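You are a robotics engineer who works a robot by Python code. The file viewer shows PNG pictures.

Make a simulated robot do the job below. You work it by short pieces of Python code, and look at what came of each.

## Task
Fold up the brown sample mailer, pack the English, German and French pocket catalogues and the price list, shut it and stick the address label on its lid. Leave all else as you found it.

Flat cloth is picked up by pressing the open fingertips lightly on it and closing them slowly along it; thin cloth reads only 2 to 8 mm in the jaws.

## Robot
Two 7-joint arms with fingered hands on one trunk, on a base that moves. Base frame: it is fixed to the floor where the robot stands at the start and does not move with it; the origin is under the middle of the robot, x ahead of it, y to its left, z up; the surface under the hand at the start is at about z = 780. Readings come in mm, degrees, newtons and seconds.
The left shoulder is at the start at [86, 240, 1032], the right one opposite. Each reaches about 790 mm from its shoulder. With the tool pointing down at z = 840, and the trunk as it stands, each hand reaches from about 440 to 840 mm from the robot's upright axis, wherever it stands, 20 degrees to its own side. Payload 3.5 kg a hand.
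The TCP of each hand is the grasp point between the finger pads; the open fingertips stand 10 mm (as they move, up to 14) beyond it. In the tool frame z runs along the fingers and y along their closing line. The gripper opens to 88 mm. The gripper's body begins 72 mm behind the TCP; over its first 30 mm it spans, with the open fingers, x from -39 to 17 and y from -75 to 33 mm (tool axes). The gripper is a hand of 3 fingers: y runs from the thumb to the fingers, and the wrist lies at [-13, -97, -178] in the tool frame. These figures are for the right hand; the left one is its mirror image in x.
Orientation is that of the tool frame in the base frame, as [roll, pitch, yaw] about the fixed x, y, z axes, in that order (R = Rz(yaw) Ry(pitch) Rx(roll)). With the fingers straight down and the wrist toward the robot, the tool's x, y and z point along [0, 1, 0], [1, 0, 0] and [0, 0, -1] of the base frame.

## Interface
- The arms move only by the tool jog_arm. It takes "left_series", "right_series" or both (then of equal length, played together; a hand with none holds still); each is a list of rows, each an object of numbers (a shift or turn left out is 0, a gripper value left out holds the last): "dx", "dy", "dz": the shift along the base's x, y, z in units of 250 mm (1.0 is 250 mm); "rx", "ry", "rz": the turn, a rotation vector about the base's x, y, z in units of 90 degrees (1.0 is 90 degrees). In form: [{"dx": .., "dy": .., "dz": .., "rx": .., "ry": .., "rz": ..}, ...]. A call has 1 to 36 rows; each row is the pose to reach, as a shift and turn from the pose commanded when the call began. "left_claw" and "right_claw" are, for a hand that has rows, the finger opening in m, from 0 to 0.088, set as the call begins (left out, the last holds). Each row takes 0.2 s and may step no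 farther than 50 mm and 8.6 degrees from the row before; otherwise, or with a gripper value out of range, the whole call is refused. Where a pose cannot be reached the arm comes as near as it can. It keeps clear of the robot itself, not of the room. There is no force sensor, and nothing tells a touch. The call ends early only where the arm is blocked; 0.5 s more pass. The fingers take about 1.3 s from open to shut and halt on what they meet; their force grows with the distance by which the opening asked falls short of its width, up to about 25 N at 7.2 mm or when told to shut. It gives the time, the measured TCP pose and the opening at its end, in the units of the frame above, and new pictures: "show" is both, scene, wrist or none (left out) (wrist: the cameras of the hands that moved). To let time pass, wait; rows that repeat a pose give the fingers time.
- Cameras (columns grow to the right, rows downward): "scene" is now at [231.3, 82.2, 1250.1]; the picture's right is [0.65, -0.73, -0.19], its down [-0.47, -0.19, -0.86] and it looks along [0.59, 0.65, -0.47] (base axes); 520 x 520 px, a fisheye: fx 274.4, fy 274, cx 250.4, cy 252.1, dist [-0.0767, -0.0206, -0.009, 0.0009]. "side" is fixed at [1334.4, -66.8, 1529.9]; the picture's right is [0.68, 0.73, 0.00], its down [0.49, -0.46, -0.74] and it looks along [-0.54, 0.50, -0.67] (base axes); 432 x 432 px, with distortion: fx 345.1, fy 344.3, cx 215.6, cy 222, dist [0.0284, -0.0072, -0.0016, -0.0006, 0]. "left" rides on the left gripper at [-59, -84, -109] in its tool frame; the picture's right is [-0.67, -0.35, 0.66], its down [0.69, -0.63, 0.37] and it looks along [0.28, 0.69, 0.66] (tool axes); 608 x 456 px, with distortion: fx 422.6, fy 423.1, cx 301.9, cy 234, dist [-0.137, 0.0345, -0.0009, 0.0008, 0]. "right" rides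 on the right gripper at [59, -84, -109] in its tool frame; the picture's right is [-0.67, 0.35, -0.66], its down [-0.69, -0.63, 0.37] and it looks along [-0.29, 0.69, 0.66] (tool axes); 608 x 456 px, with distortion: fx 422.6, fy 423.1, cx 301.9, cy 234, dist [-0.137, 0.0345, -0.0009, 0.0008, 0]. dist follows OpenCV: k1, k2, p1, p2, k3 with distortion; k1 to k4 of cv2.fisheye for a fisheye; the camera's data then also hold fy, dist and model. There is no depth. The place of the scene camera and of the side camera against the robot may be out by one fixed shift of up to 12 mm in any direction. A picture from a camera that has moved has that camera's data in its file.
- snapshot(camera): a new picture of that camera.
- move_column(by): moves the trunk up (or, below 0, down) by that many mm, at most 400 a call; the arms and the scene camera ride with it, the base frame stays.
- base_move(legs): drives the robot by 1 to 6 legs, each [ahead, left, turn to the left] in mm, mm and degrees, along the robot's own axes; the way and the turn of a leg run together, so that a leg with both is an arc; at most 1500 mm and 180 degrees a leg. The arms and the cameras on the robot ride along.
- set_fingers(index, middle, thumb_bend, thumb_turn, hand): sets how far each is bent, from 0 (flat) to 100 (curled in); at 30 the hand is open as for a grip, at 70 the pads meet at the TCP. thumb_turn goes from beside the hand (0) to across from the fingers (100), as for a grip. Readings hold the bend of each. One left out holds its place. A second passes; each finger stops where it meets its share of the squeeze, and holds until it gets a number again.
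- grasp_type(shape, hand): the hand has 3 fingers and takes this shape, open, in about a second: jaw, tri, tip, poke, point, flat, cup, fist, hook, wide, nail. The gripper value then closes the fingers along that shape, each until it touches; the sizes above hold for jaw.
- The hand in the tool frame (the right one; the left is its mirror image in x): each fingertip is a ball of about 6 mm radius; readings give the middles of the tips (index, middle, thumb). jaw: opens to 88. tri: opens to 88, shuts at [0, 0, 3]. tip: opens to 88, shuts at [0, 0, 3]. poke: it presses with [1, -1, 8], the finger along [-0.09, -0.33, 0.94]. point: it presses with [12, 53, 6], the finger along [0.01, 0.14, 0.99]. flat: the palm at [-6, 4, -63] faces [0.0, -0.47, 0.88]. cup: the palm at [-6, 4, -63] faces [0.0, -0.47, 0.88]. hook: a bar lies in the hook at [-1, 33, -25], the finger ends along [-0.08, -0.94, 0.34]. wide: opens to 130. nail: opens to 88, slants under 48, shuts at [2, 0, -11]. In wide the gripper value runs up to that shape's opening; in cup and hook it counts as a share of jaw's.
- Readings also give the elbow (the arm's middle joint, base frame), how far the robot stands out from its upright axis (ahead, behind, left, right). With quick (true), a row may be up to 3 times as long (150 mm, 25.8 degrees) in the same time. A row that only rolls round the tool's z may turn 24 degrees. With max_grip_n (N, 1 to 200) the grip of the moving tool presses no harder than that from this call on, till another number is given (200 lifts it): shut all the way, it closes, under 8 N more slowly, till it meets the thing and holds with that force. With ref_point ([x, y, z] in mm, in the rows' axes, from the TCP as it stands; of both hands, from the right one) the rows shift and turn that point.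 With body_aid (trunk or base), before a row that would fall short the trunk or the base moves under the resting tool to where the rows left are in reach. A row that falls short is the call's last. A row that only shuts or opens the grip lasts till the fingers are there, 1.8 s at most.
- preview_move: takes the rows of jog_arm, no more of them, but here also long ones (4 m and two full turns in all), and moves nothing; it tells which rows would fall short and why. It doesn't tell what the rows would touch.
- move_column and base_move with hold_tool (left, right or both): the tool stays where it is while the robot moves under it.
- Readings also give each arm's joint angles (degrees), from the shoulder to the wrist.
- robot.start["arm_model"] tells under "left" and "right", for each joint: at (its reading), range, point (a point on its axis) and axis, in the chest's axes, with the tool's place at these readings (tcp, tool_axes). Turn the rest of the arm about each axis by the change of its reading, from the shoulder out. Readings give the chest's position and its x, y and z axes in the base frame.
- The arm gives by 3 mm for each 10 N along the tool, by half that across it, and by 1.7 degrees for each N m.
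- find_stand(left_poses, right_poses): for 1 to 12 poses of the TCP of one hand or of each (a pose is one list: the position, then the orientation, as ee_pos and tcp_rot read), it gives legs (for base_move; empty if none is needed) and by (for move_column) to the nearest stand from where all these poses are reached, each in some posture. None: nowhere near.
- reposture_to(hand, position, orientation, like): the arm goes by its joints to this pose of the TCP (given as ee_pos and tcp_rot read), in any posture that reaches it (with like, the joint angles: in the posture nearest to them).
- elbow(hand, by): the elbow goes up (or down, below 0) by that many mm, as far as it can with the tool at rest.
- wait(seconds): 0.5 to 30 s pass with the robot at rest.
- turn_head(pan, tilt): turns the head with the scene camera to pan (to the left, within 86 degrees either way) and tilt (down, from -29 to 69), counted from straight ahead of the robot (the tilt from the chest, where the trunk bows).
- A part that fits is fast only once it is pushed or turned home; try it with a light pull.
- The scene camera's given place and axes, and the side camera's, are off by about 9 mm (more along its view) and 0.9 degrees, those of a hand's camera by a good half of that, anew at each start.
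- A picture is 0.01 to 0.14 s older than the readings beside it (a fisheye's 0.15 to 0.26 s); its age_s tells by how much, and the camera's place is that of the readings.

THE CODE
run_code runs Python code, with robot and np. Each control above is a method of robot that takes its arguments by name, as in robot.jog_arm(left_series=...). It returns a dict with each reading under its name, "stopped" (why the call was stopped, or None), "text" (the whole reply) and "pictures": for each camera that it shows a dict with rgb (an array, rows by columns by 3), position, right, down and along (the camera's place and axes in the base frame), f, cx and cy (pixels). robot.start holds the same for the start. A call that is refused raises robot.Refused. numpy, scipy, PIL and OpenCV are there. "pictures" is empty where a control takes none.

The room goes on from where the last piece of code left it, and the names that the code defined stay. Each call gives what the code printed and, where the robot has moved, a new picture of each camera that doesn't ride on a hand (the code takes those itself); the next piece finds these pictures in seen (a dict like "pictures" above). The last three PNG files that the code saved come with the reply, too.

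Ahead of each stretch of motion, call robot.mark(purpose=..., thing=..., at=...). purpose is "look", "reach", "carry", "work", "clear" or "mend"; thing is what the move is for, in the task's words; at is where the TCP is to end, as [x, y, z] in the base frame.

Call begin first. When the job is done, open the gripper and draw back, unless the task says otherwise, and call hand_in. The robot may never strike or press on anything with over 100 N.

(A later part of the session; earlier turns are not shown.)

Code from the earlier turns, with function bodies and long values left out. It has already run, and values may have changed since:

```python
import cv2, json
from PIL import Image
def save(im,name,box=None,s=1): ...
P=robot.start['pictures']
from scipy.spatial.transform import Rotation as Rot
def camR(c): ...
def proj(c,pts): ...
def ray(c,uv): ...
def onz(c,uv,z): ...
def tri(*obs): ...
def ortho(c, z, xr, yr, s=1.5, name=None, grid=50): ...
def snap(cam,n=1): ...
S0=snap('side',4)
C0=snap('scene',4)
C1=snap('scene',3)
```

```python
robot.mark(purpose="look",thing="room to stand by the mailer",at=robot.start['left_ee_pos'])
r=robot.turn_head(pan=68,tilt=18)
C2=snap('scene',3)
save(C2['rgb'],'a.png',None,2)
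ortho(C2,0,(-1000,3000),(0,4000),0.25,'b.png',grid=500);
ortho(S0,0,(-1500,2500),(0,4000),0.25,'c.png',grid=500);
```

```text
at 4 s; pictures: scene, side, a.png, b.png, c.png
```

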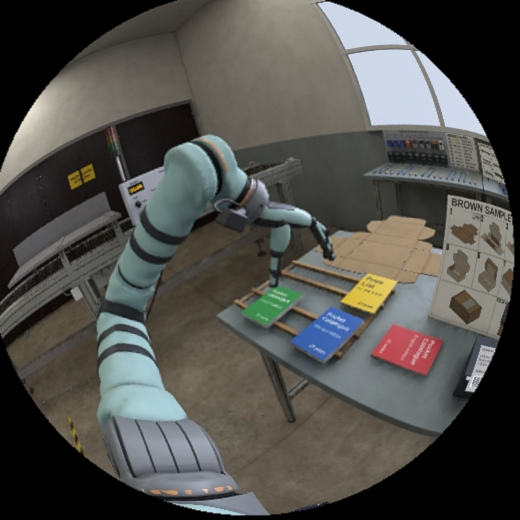

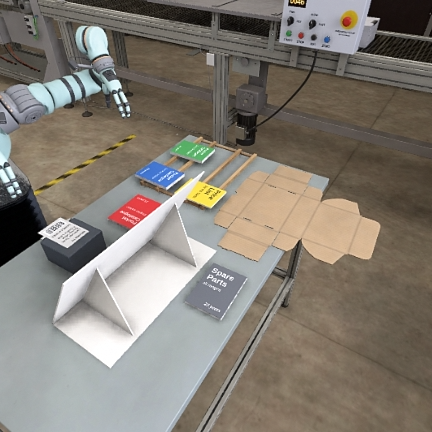

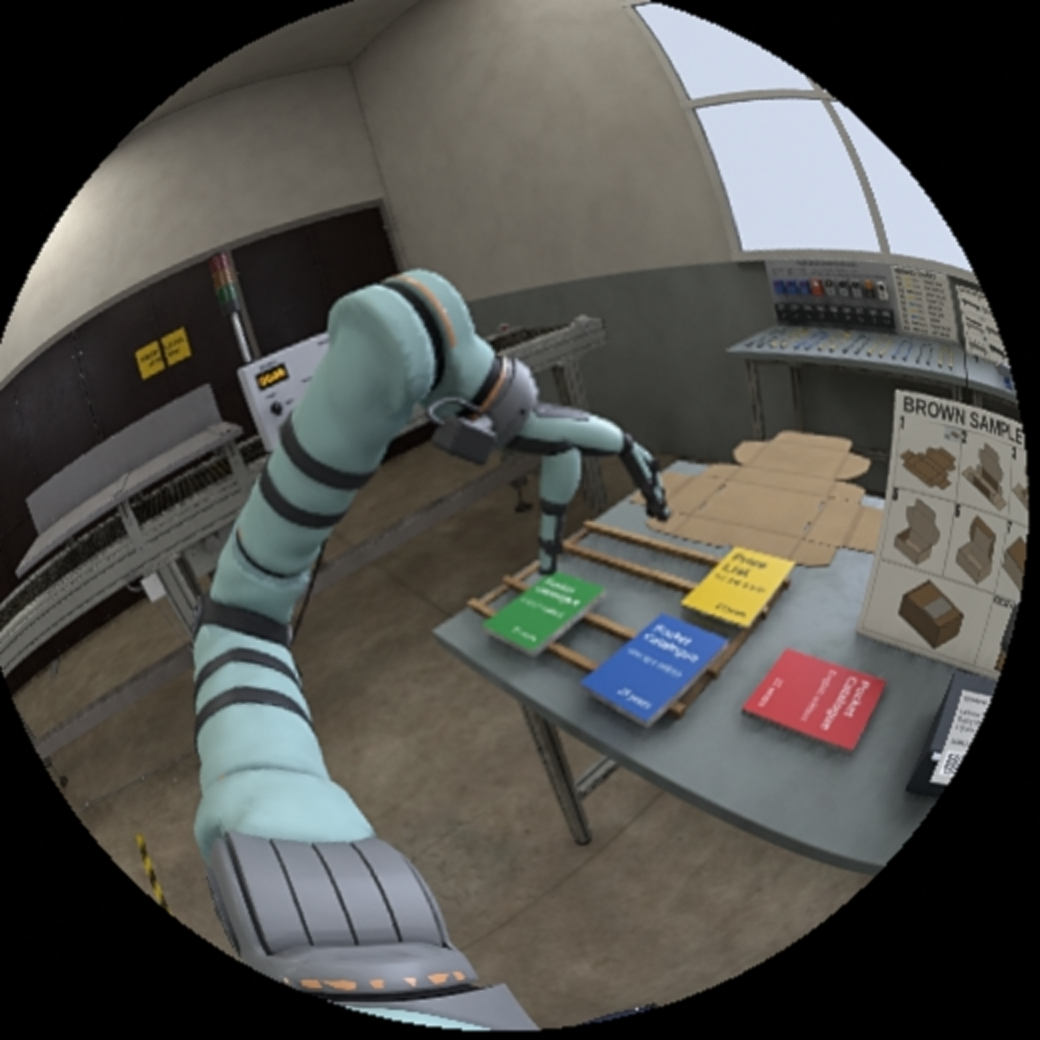

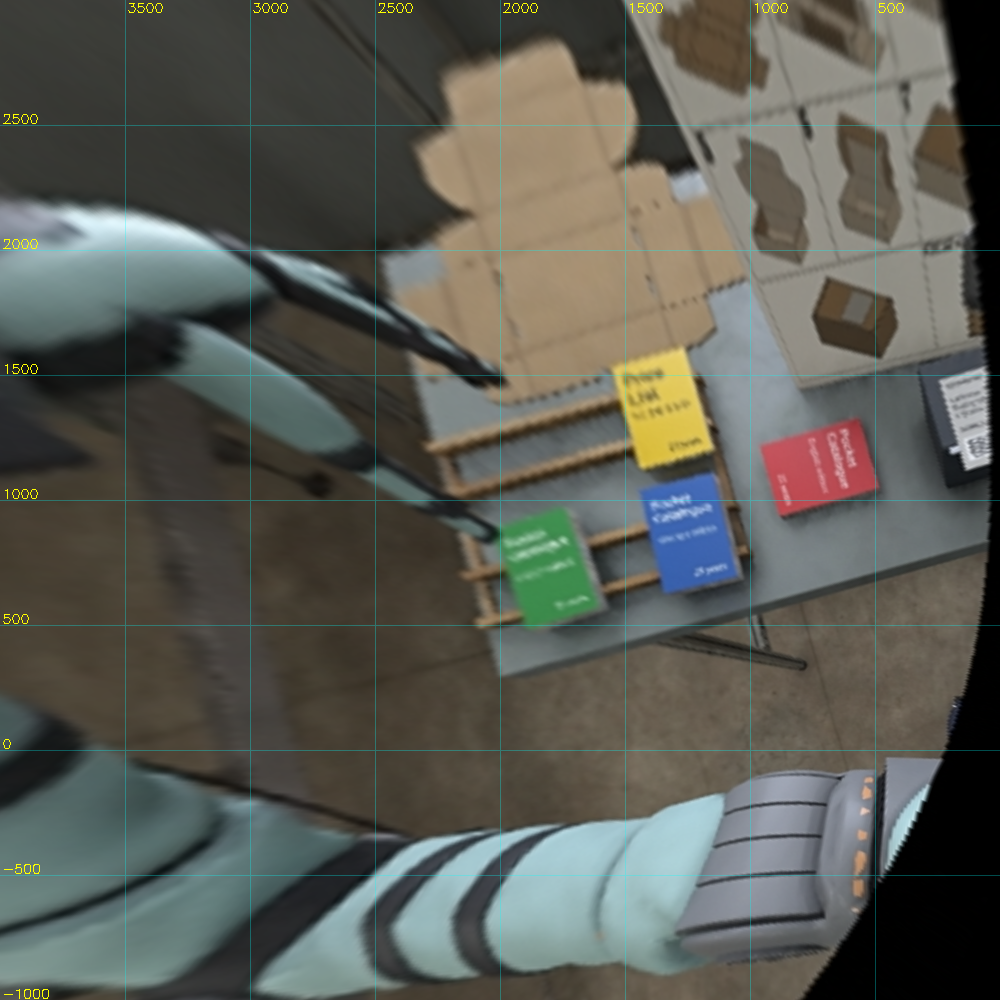

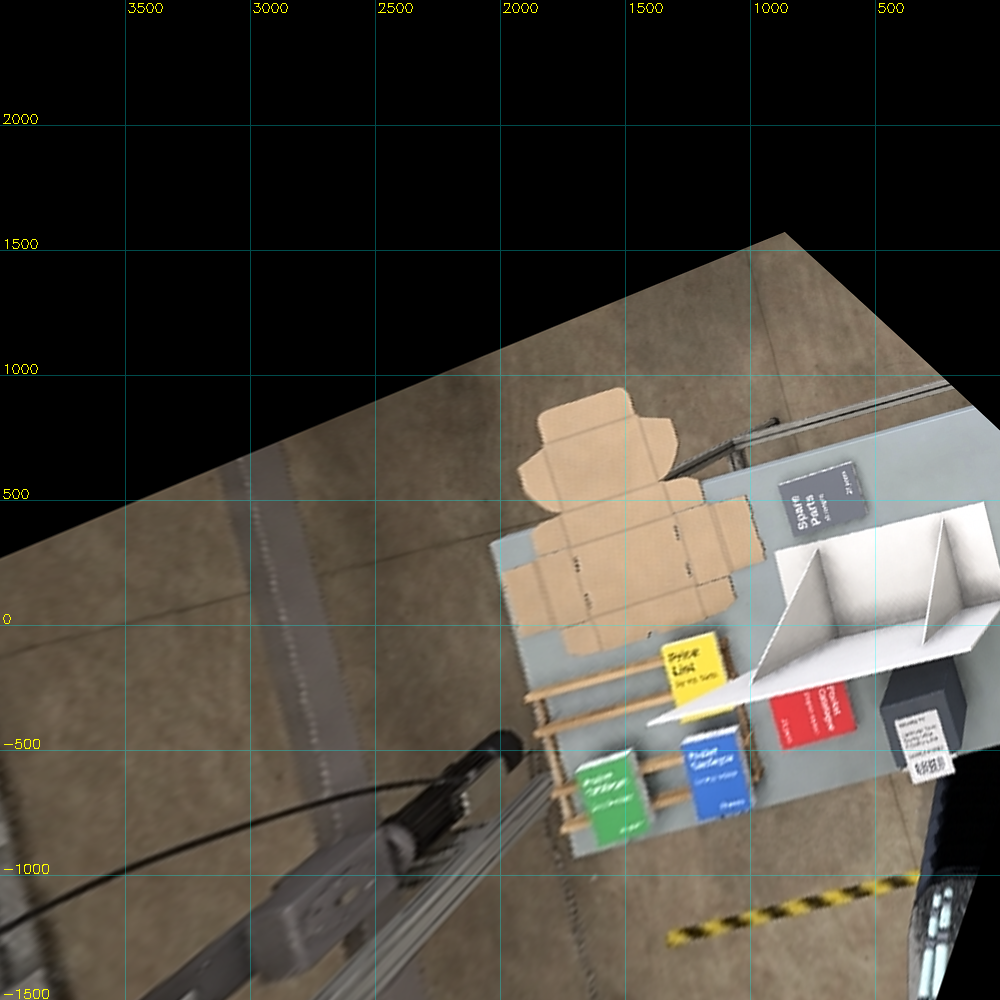

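```python
print('display',tri((S0,(298,3)),(C2,(136,189))))
print('knob',tri((S0,(291,21)),(C2,(139,205))))
print('white box',tri((S0,(210,59)),(C2,(76,293))))
print('foot',onz(C2,(261,254),0),onz(C2,(298,255),0), onz(C2,(31,390),0))
print('side feet',onz(S0,(87,114),0),onz(S0,(110,108),0))
print('table FL',tri((S0,(190,135)),(C2,(217,316))))
print('table BL',tri((S0,(329,178)),(C2,(337,231))))
print('table leg',onz(C2,(292,421),0), onz(S0,(286,305),0))
save(S0['rgb'],'a.png',(0,0,432,200),3)
save(C2['rgb'],'b.png',(0,120,330,400),3.5)
save(C0['rgb'],'c.png',(80,100,400,300),3.5)
```

```text
display (array([ 114.26361243, 1629.91796498, 1171.35904959]), [12.992071924138424, 12.992071924138818])
knob (array([  99.8176873 , 1613.32013378, 1087.30602866]), [7.747887608349967, 7.747887608349384])
white box (array([-477.18495219, 1564.0737978 ,  786.21552852]), [11.319403232128002, 11.319403232127698])
foot [1053.10707109 2717.58266446    0.        ] [1310.41626389 2347.58159213    0.        ] [-2092.19144522  1838.05268455     0.        ]
side feet [-1924.86380678  1221.27257066     0.        ] [-1895.24345373  1460.06995949     0.        ]
table FL (array([232.32095883, 803.38582306, 784.25735553]), [5.73520427282898, 5.73520427282911])
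table BL (array([838.18610452, 977.26991542, 784.70060303]), [8.979080684851743, 8.979080684851521])
table leg [338.44175878 782.00678929   0.        ] [824.44305548 905.50675116   0.        ]
at 4 s; pictures: a.png, b.png, c.png
```

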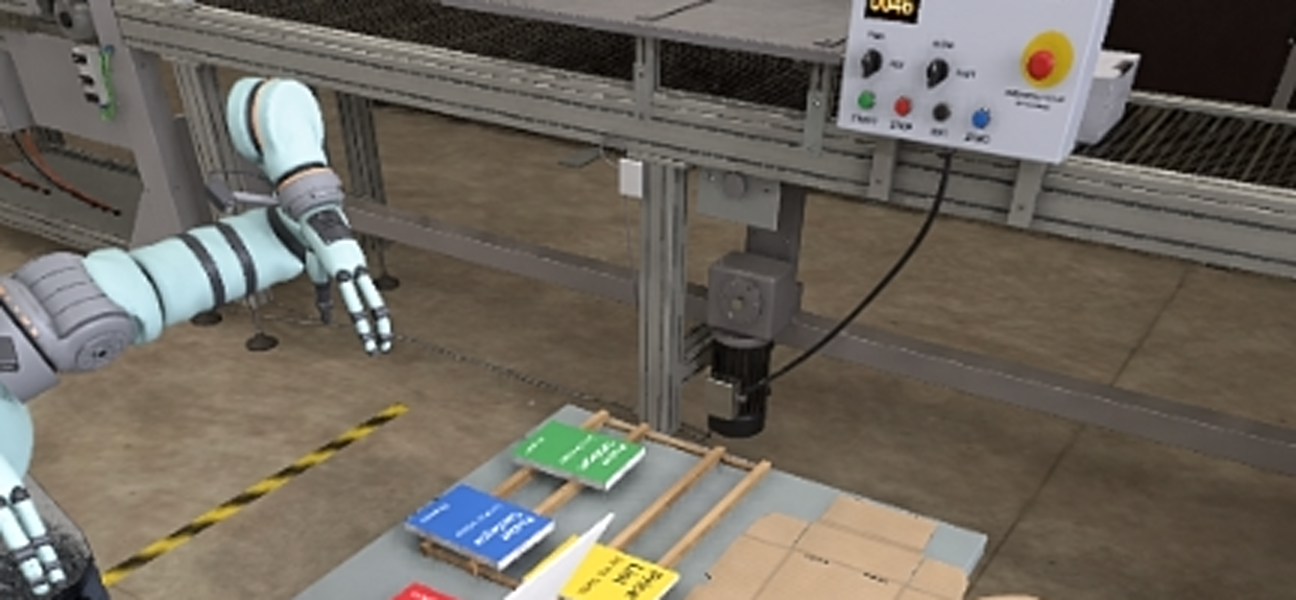

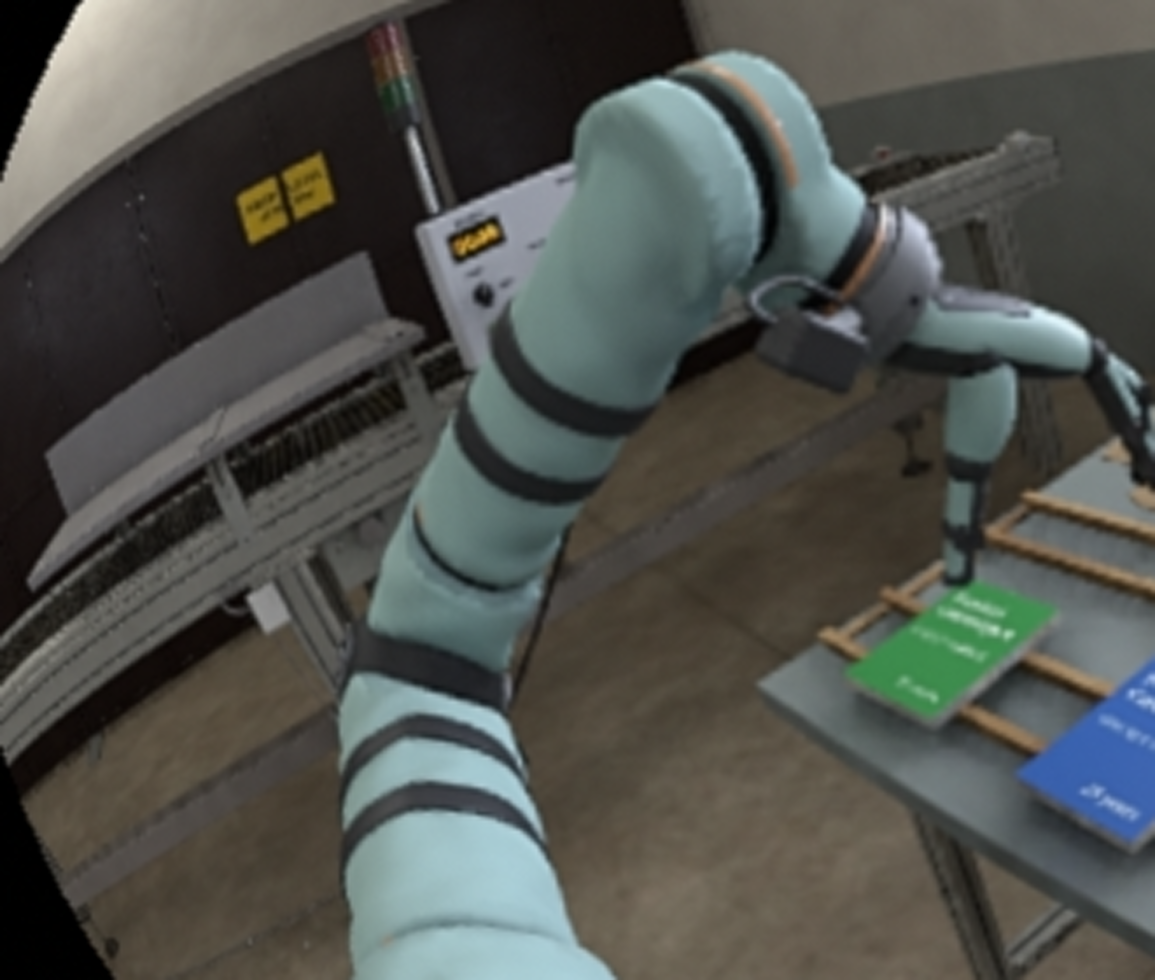

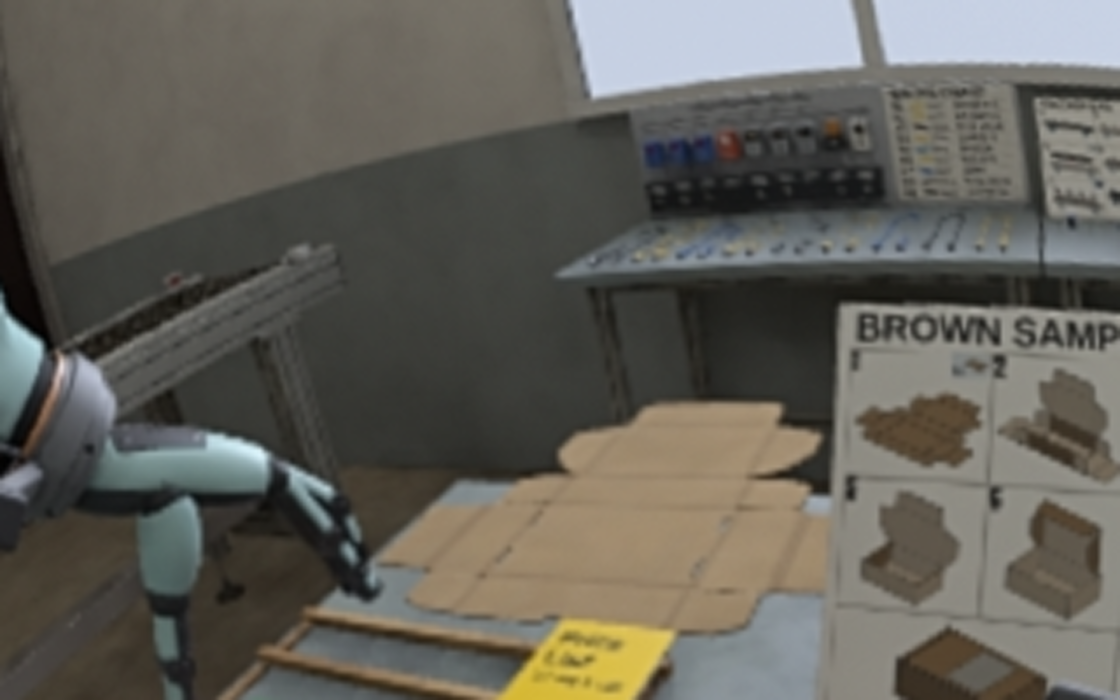

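```python
def rpyR(r): return Rot.from_euler('xyz',r,degrees=True).as_matrix()
def Rrpy(R): return Rot.from_matrix(R).as_euler('xyz',degrees=True)
def planeview(c,O,a,b,ar,br,s=3,grid=20,name=None):
    # picture right = a, down = b
    As=np.arange(ar[0],ar[1],1/s); Bs=np.arange(br[0],br[1],1/s)
    B_,A_=np.meshgrid(Bs,As,indexing='ij')
    pts=np.asarray(O,float)+A_[...,None]*np.asarray(a,float)+B_[...,None]*np.asarray(b,float)
    uv=proj(c,pts).astype(np.float32)
    im=cv2.remap(np.asarray(c['rgb']),uv[...,0],uv[...,1],cv2.INTER_CUBIC).copy()
    if grid:
        ov=im.copy()
        for x in range(int(np.ceil(ar[0]/grid)*grid),int(ar[1]),grid):
            q=int(round((x-ar[0])*s)); cv2.line(ov,(q,0),(q,im.shape[0]),(0,255,255),1)
        for y in range(int(np.ceil(br[0]/grid)*grid),int(br[1]),grid):
            q=int(round((y-br[0])*s)); cv2.line(ov,(0,q),(im.shape[1],q),(0,255,255),1)
        im=cv2.addWeighted(im,0.75,ov,0.25,0)
        for x in range(int(np.ceil(ar[0]/grid)*grid),int(ar[1]),grid):
            cv2.putText(im,str(x),(int((x-ar[0])*s)+2,12),0,0.42,(255,255,0),1)
        for y in range(int(np.ceil(br[0]/grid)*grid),int(br[1]),grid):
            cv2.putText(im,str(y),(2,int((y-br[0])*s)-2),0,0.42,(255,255,0),1)
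    if name: Image.fromarray(im).save(name)
    return im
st=robot.start
RL=rpyR(st['left_tcp_rot']); pL=np.array(st['left_ee_pos'])
planeview(C2,pL,RL[:,1],RL[:,2],(-220,100),(-260,30),3,20,'a.png')
planeview(S0,pL,RL[:,0],RL[:,2],(-200,120),(-260,60),3,20,'b.png')
planeview(P['left'],pL,RL[:,1],RL[:,2],(-100,100),(-130,30),5,10,'c.png');
```

```text
at 4 s; pictures: a.png, b.png, c.png
```

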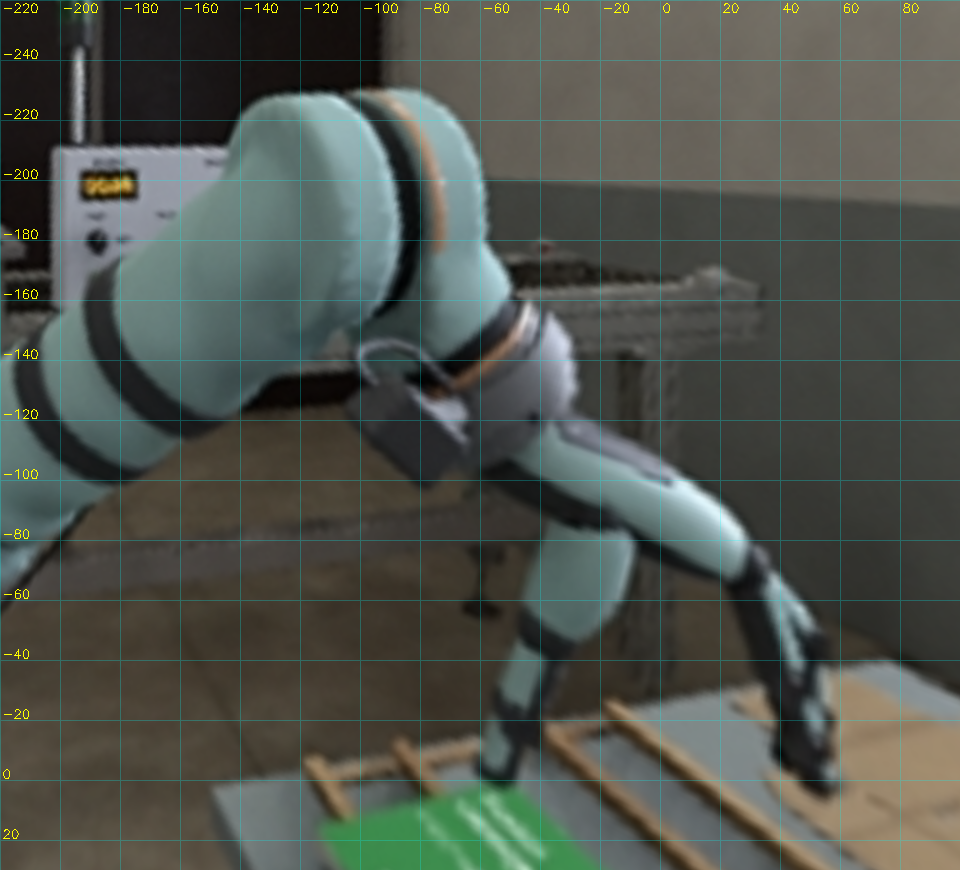

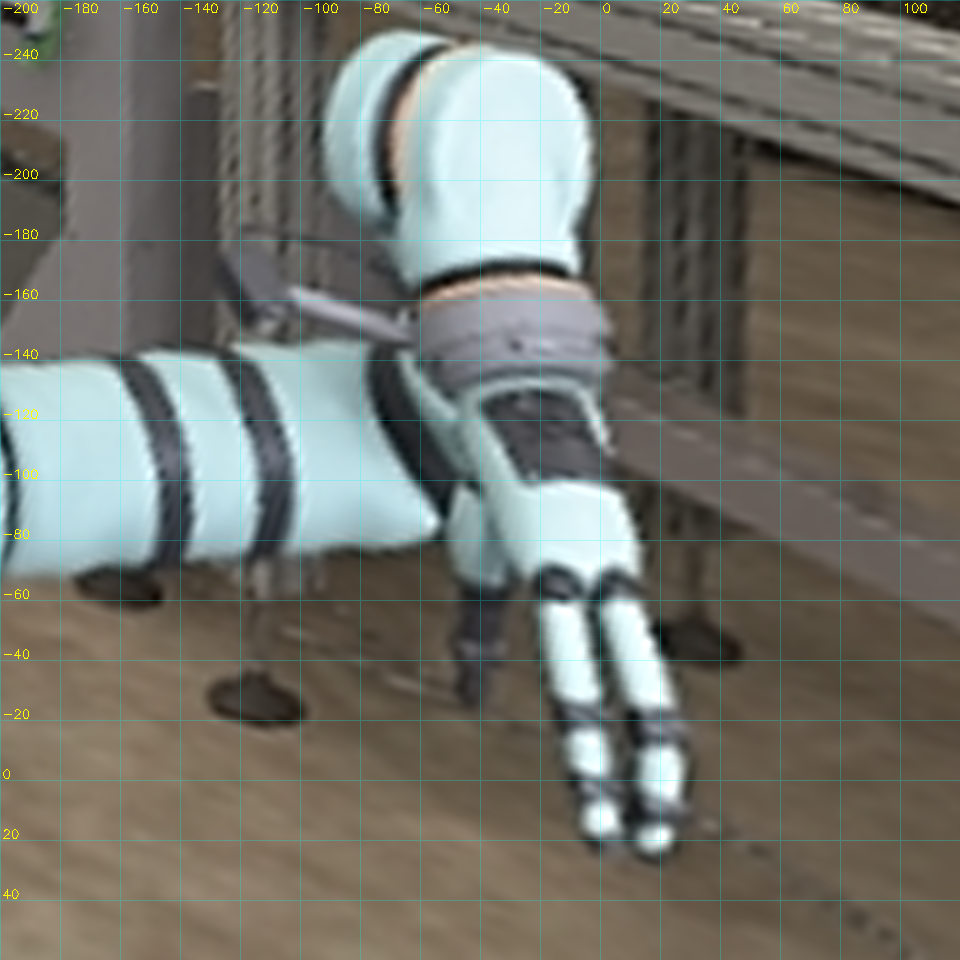

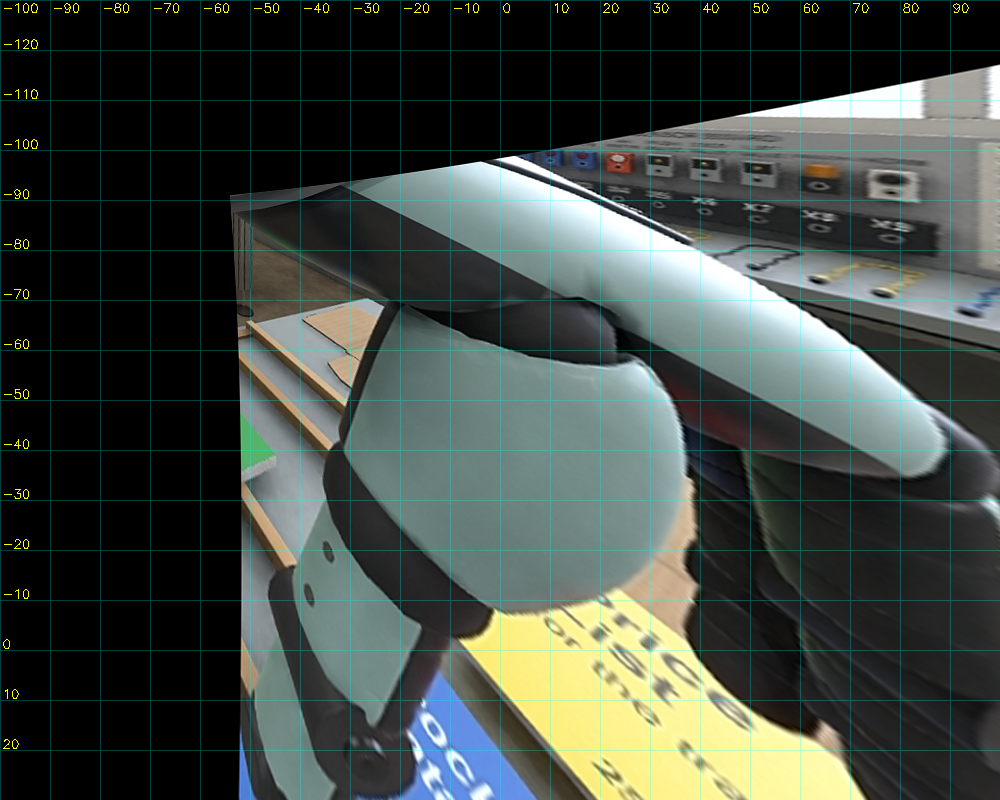

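```python
from scipy.optimize import least_squares
AM=robot.start['arm_model']
def fk(side,q,full=False):
    m=AM[side]; T=np.eye(4); pts=[]
    for i in range(7):
        a=np.array(m['axis'][i]); a=a/np.linalg.norm(a); p=np.array(m['point'][i])
        pts.append(T[:3,:3]@p+T[:3,3])
        R=Rot.from_rotvec(a*np.radians(q[i]-m['at'][i])).as_matrix()
        Ti=np.eye(4); Ti[:3,:3]=R; Ti[:3,3]=p-R@p; T=T@Ti
    p=T[:3,:3]@np.array(m['tcp'])+T[:3,3]; R=T[:3,:3]@np.array(m['tool_axes']).T
    return (p,R,np.array(pts)) if full else (p,R)
def chest(st): return np.array(st['chest position']),np.array(st['chest axes']).T
def ik(side,p,R,ch,q0,w=0.02):
    cp,cR=ch; pl=cR.T@(np.asarray(p)-cp); Rl=cR.T@R
    rg=np.array(AM[side]['range']); q0=np.clip(np.array(q0,float),rg[:,0]+2.1,rg[:,1]-2.1)
    def f(q):
        a,B=fk(side,q); return np.r_[a-pl,200*Rot.from_matrix(B@Rl.T).as_rotvec(),w*(q-q0)]
    s=least_squares(f,q0,bounds=(rg[:,0]+2,rg[:,1]-2),max_nfev=60)
    return s.x,np.linalg.norm(s.fun[:3]),np.degrees(np.linalg.norm(s.fun[3:6])/200)
cp,cR=chest(st)
for s_ in('left','right'):
    p,R,pts=fk(s_,st[s_+'_joint angles'],True); print(s_,cp+cR@p,st[s_+'_ee_pos'],(pts@cR.T+cp).round())
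aT=np.radians(14); uT=np.array([np.cos(aT),np.sin(aT)]); vT=np.array([-np.sin(aT),np.cos(aT)])
def leg_to(p0,h0,p1,h1):
    th=np.radians(h1-h0); c,s=np.cos(np.radians(h0)),np.sin(np.radians(h0))
    d=np.array([[c,s],[-s,c]])@(np.asarray(p1,float)-p0)
    V=np.eye(2) if abs(th)<1e-6 else np.array([[np.sin(th),-(1-np.cos(th))],[1-np.cos(th),np.sin(th)]])/th
    l=np.linalg.solve(V,d); return [float(l[0]),float(l[1]),float(h1-h0)]
def sim_leg(p0,h0,l,n=10):
    out=[]
    for t in np.linspace(0,1,n+1)[1:]:
        th=np.radians(l[2]*t); V=np.eye(2) if abs(th)<1e-6 else np.array([[np.sin(th),-(1-np.cos(th))],[1-np.cos(th),np.sin(th)]])/th
        c,s=np.cos(np.radians(h0)),np.sin(np.radians(h0))
        out.append((p0+np.array([[c,-s],[s,c]])@V@np.array(l[:2])*t,h0+l[2]*t))
    return out
def T2B(u,v): return u*uT+v*vT
way=[(np.array([1.3,1.5]),-0.1),(T2B(20,680),-22),(T2B(430,1130),-73),(T2B(915,1060),-73)]
legs=[leg_to(*way[i],*way[i+1]) for i in range(3)]; print(legs)
for i in range(3):
    for p,h in sim_leg(*way[i],legs[i],5):
        c,s=np.cos(np.radians(h)),np.sin(np.radians(h)); Rm=np.array([[c,-s],[s,c]])
        f=lambda q:(np.array([uT,vT])@(p+Rm@np.array(q))).round()
        a=f([0,0]); d=np.hypot(max(419-a[0],0),max(a[1]-723,0))
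        print(a,round(h),'to table',round(d),'elbowL',f([56,608]),'handR',f([520,50]),'back',f([-238,238]),f([-238,-238]))
```

```text
left [ 353.40762433  431.46865387 1049.05115796] [357.8, 433.6, 1046.1] [[  93.  173. 1029.]
 [  86.  240. 1032.]
 [  71.  329. 1030.]
 [  56.  541. 1044.]
 [ 125.  527. 1110.]
 [ 256.  444. 1226.]
 [ 289.  444. 1183.]]
right [456.76776559  49.09474113 997.67039736] [460.6, 50.7, 994.0] [[  93. -173. 1029.]
 [ 115. -230. 1057.]
 [ 187. -243. 1110.]
 [ 361. -246. 1231.]
 [ 377. -151. 1224.]
 [ 360.   36. 1176.]
 [ 393.   36. 1132.]]
[[-272.4431938062273, 626.5924563952019, -21.9], [-206.5853671206469, 594.4681323379406, -51.0], [95.28700621064792, 480.67180741896226, 0.0]]
[-16. 137.] -4 to table 435 elbowL [230. 696.] handR [494.  19.] back [-166.  438.] [-317.  -14.]
[-22. 273.] -9 to table 441 elbowL [266. 812.] handR [476. 117.] back [-149.  585.] [-334.  146.]
[-19. 410.] -13 to table 438 elbowL [310. 925.] handR [467. 216.] back [-121.  730.] [-339.  307.]
[ -4. 546.] -18 to table 423 elbowL [ 362. 1034.] handR [465. 316.] back [-82. 873.] [-332.  468.]
[ 20. 680.] -22 to table 399 elbowL [ 423. 1139.] handR [470. 415.] back [ -33. 1012.] [-312.  627.]
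[ 67. 797.] -32 to table 360 elbowL [ 545. 1177.] handR [463. 456.] back [  74. 1133.] [-270.  804.]
[134. 903.] -42 to table 337 elbowL [ 671. 1193.] handR [463. 498.] back [ 200. 1233.] [-196.  970.]
[218. 996.] -53 to table 339 elbowL [ 799. 1186.] handR [471. 539.] back [ 342. 1309.] [ -94. 1120.]
[ 318. 1072.] -63 to table 363 elbowL [ 923. 1157.] handR [486. 578.] back [ 496. 1358.] [  32. 1250.]
[ 430. 1130.] -73 to table 407 elbowL [1040. 1106.] handR [507. 613.] back [ 655. 1380.] [ 180. 1355.]
[ 527. 1116.] -73 to table 393 elbowL [1137. 1092.] handR [604. 599.] back [ 752. 1366.] [ 277. 1341.]
[ 624. 1102.] -73 to table 379 elbowL [1234. 1078.] handR [701. 585.] back [ 849. 1352.] [ 374. 1327.]
[ 721. 1088.] -73 to table 365 elbowL [1331. 1064.] handR [798. 571.] back [ 946. 1338.] [ 471. 1313.]
[ 818. 1074.] -73 to table 351 elbowL [1428. 1050.] handR [895. 557.] back [1043. 1324.] [ 568. 1299.]
[ 915. 1060.] -73 to table 337 elbowL [1525. 1036.] handR [992. 543.] back [1140. 1310.] [ 665. 1285.]
at 4 s; pictures: none, as the robot has not moved
```

```python
way=[(np.array([1.3,1.5]),-0.1),(T2B(20,680),-22),(T2B(430,1130),-73),(np.array([579.,1230.]),-73)]
legs=[leg_to(*way[i],*way[i+1]) for i in range(3)]; print(legs)
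robot.mark(purpose="reach",thing="brown sample mailer",at=[762,805,994])
r=robot.base_move(legs=legs)
print(r['text'])
r=robot.turn_head(pan=5,tilt=42)
st=r
C3=snap('scene',2); R3=snap('right',2); L3=snap('left',2)
save(C3['rgb'],'a.png',None,2); save(R3['rgb'],'b.png',None,2); save(L3['rgb'],'c.png',None,2)
```

```text
[[-272.4431938062273, 626.5924563952019, -21.9], [-206.5853671206469, 594.4681323379406, -51.0], [98.97528028813349, 424.76732001257045, 0.0]]
t: 13.4
left_ee_pos: [1092.1, 1031.9, 1044.2]
left_tcp_rot: [-179.9, 0.2, 18.1]
left_gripper_width: 87.8
left_shape: jaw
left_bend: [30.0, 30.0, 30.0, 97.0]
left_fingertips: [[-4.8, 48.6, 2.1], [9.3, 49.6, 2.9], [-0.1, -49.7, 1.1]]
left_joint angles: [-22.8, 84.1, 82.6, 123.5, 136.4, -115.3, 63.8]
left_elbow: [1100.9, 1352.7, 1046.7]
right_ee_pos: [759.9, 814.5, 995.2]
right_tcp_rot: [-179.8, 0.2, 18.1]
right_gripper_width: 87.6
right_shape: jaw
right_bend: [30.0, 30.0, 30.0, 97.0]
right_fingertips: [[4.6, 49.8, 1.8], [-9.5, 49.5, 2.9], [-0.3, -50.4, 0.9]]
right_joint angles: [139.6, 38.9, -88.1, 110.8, -124.0, 98.0, -107.1]
right_elbow: [446.6, 815.9, 1231.4]
trunk travel left (down, up): [-125.0, 330.0]
robot x, y, heading: [567.5, 1235.9, -71.8]
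stands out: [525.0, 256.0, 609.0, 306.0]
chest position: [589.5, 1182.2, 1037.1]
chest axes: [[0.2961, -0.9117, -0.2847], [0.9508, 0.3097, -0.003], [0.0909, -0.2698, 0.9586]]
head pan, tilt: [67.9, 18.1]
cut short: leg 2
at 15 s; pictures: scene, side, a.png, b.png, c.png
```

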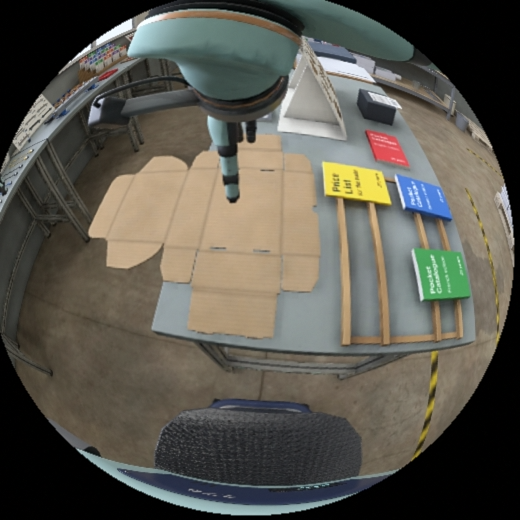

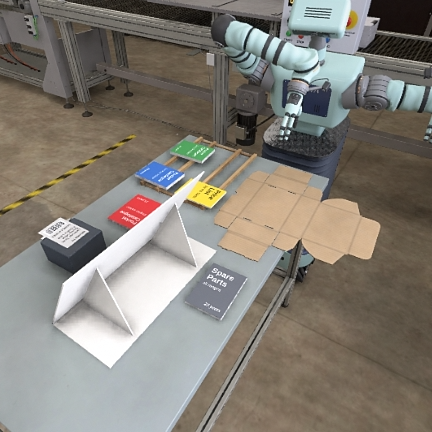

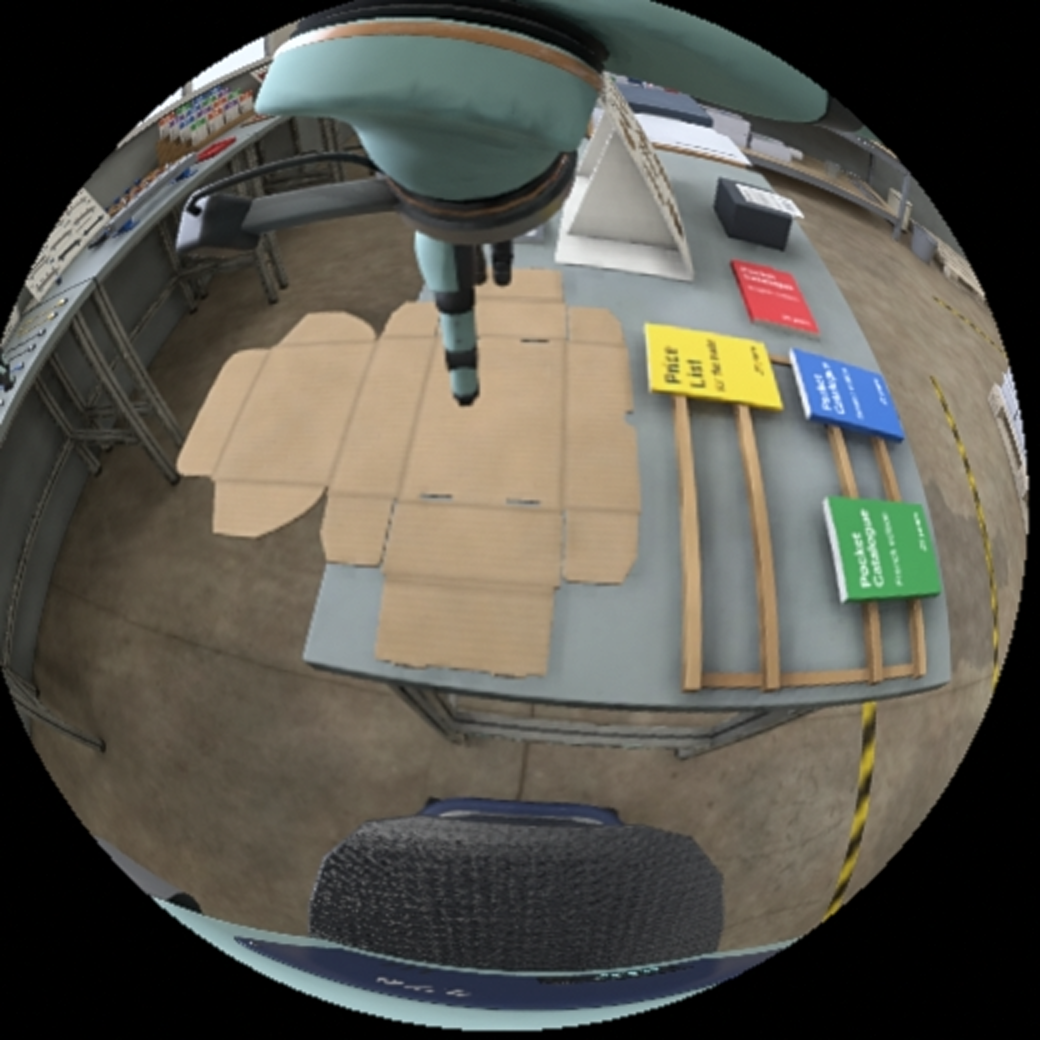

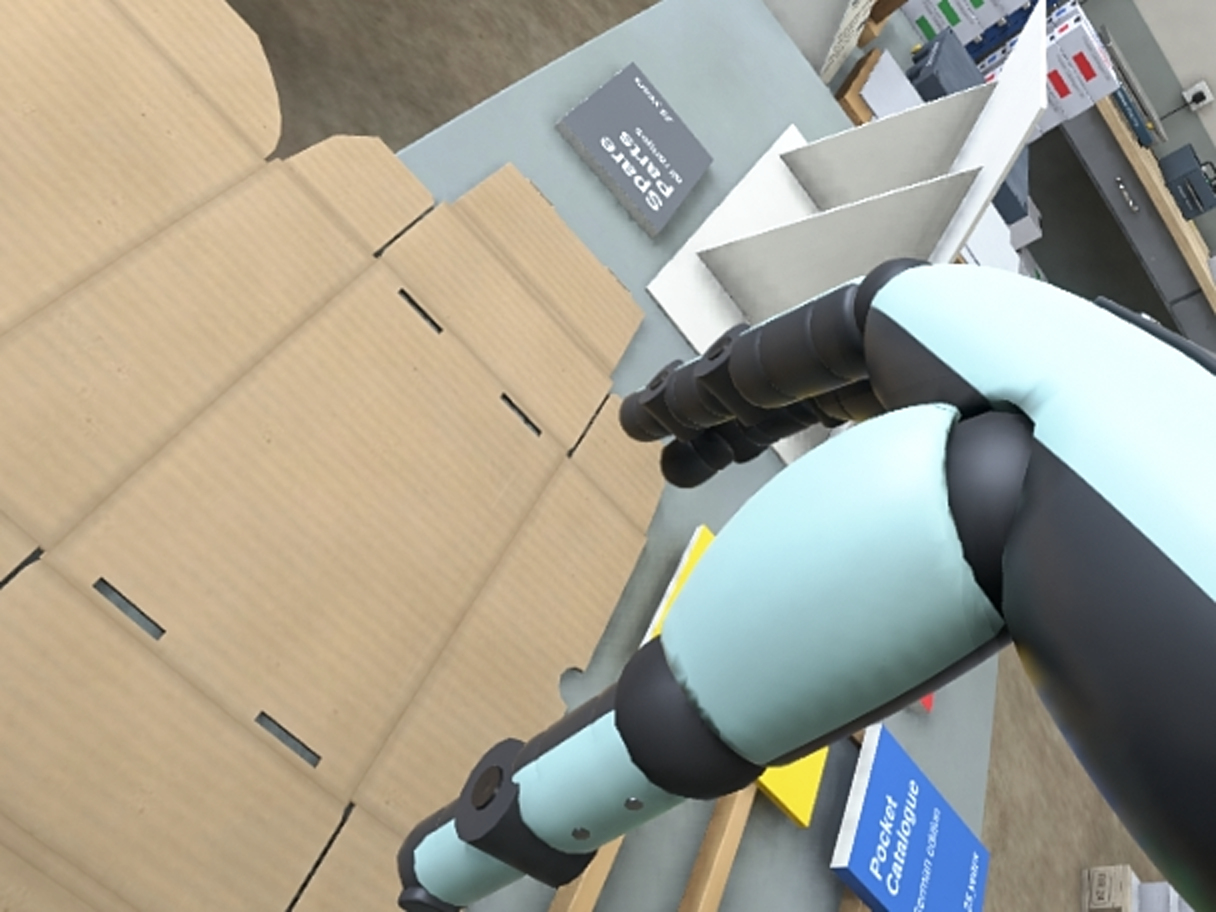

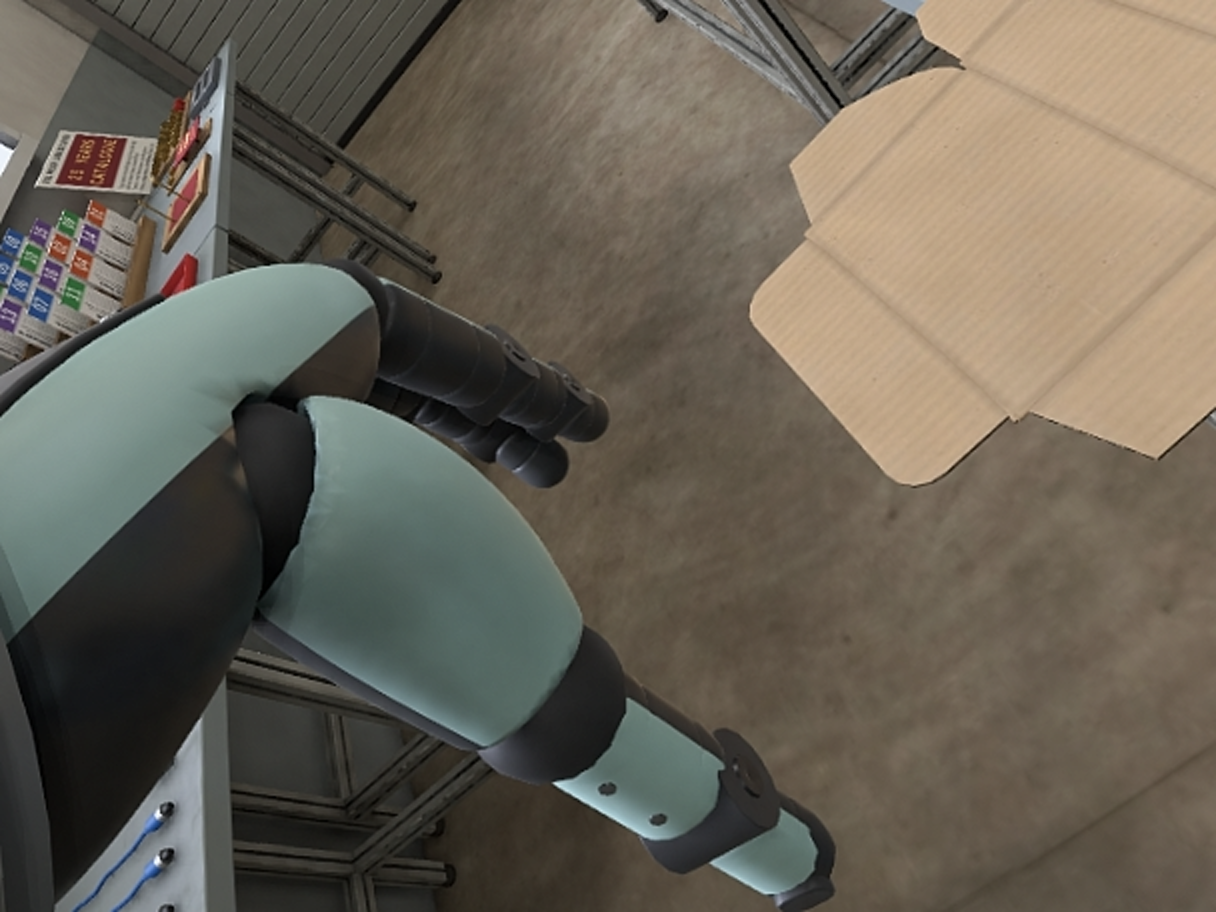

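```python
S1=snap('side',4)
d=np.abs(S1['rgb'].astype(int)-S0['rgb']).sum(2); save(np.clip(d*2,0,255).astype(np.uint8),'c.png',None,2)
def frame(x,y,ang,z=780.):
    a=np.radians(ang); return np.array([x,y,z]),np.array([[np.cos(a),-np.sin(a),0],[np.sin(a),np.cos(a),0],[0,0,1]])
WO,WR=frame(798,684,-73,0)   # fixed work frame: X ahead of the robot, Y to its left, z as base
def W2B(p): return WO+np.asarray(p,float)@WR.T
def B2W(p): return (np.asarray(p,float)-WO)@WR
def top(c,z,xr,yr,s=2,name=None,grid=20):
    # up = +X, left = +Y of the work frame
    im=planeview(c,W2B([0,0,z]),-WR[:,1],-WR[:,0],(-yr[1],-yr[0]),(-xr[1],-xr[0]),s,0)
    if grid:
        ov=im.copy()
        for x in range(int(np.ceil(xr[0]/grid)*grid),int(xr[1]),grid):
            r=int(round((xr[1]-x)*s)); cv2.line(ov,(0,r),(im.shape[1],r),(0,255,255),1)
        for y in range(int(np.ceil(yr[0]/grid)*grid),int(yr[1]),grid):
            q=int(round((yr[1]-y)*s)); cv2.line(ov,(q,0),(q,im.shape[0]),(0,255,255),1)
        im=cv2.addWeighted(im,0.8,ov,0.2,0)
        for x in range(int(np.ceil(xr[0]/grid)*grid),int(xr[1]),grid): cv2.putText(im,str(x),(2,int((xr[1]-x)*s)-2),0,0.42,(255,0,0),1)
        for y in range(int(np.ceil(yr[0]/grid)*grid),int(yr[1]),grid): cv2.putText(im,str(y),(int((yr[1]-y)*s)+2,12),0,0.38,(255,0,0),1)
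    if name: Image.fromarray(im).save(name)
    return im
top(R3,782,(-280,280),(-220,360),2,'a.png'); top(C3,782,(-280,280),(-220,360),2,'b.png');
```

```text
at 15 s; pictures: c.png, a.png, b.png
```

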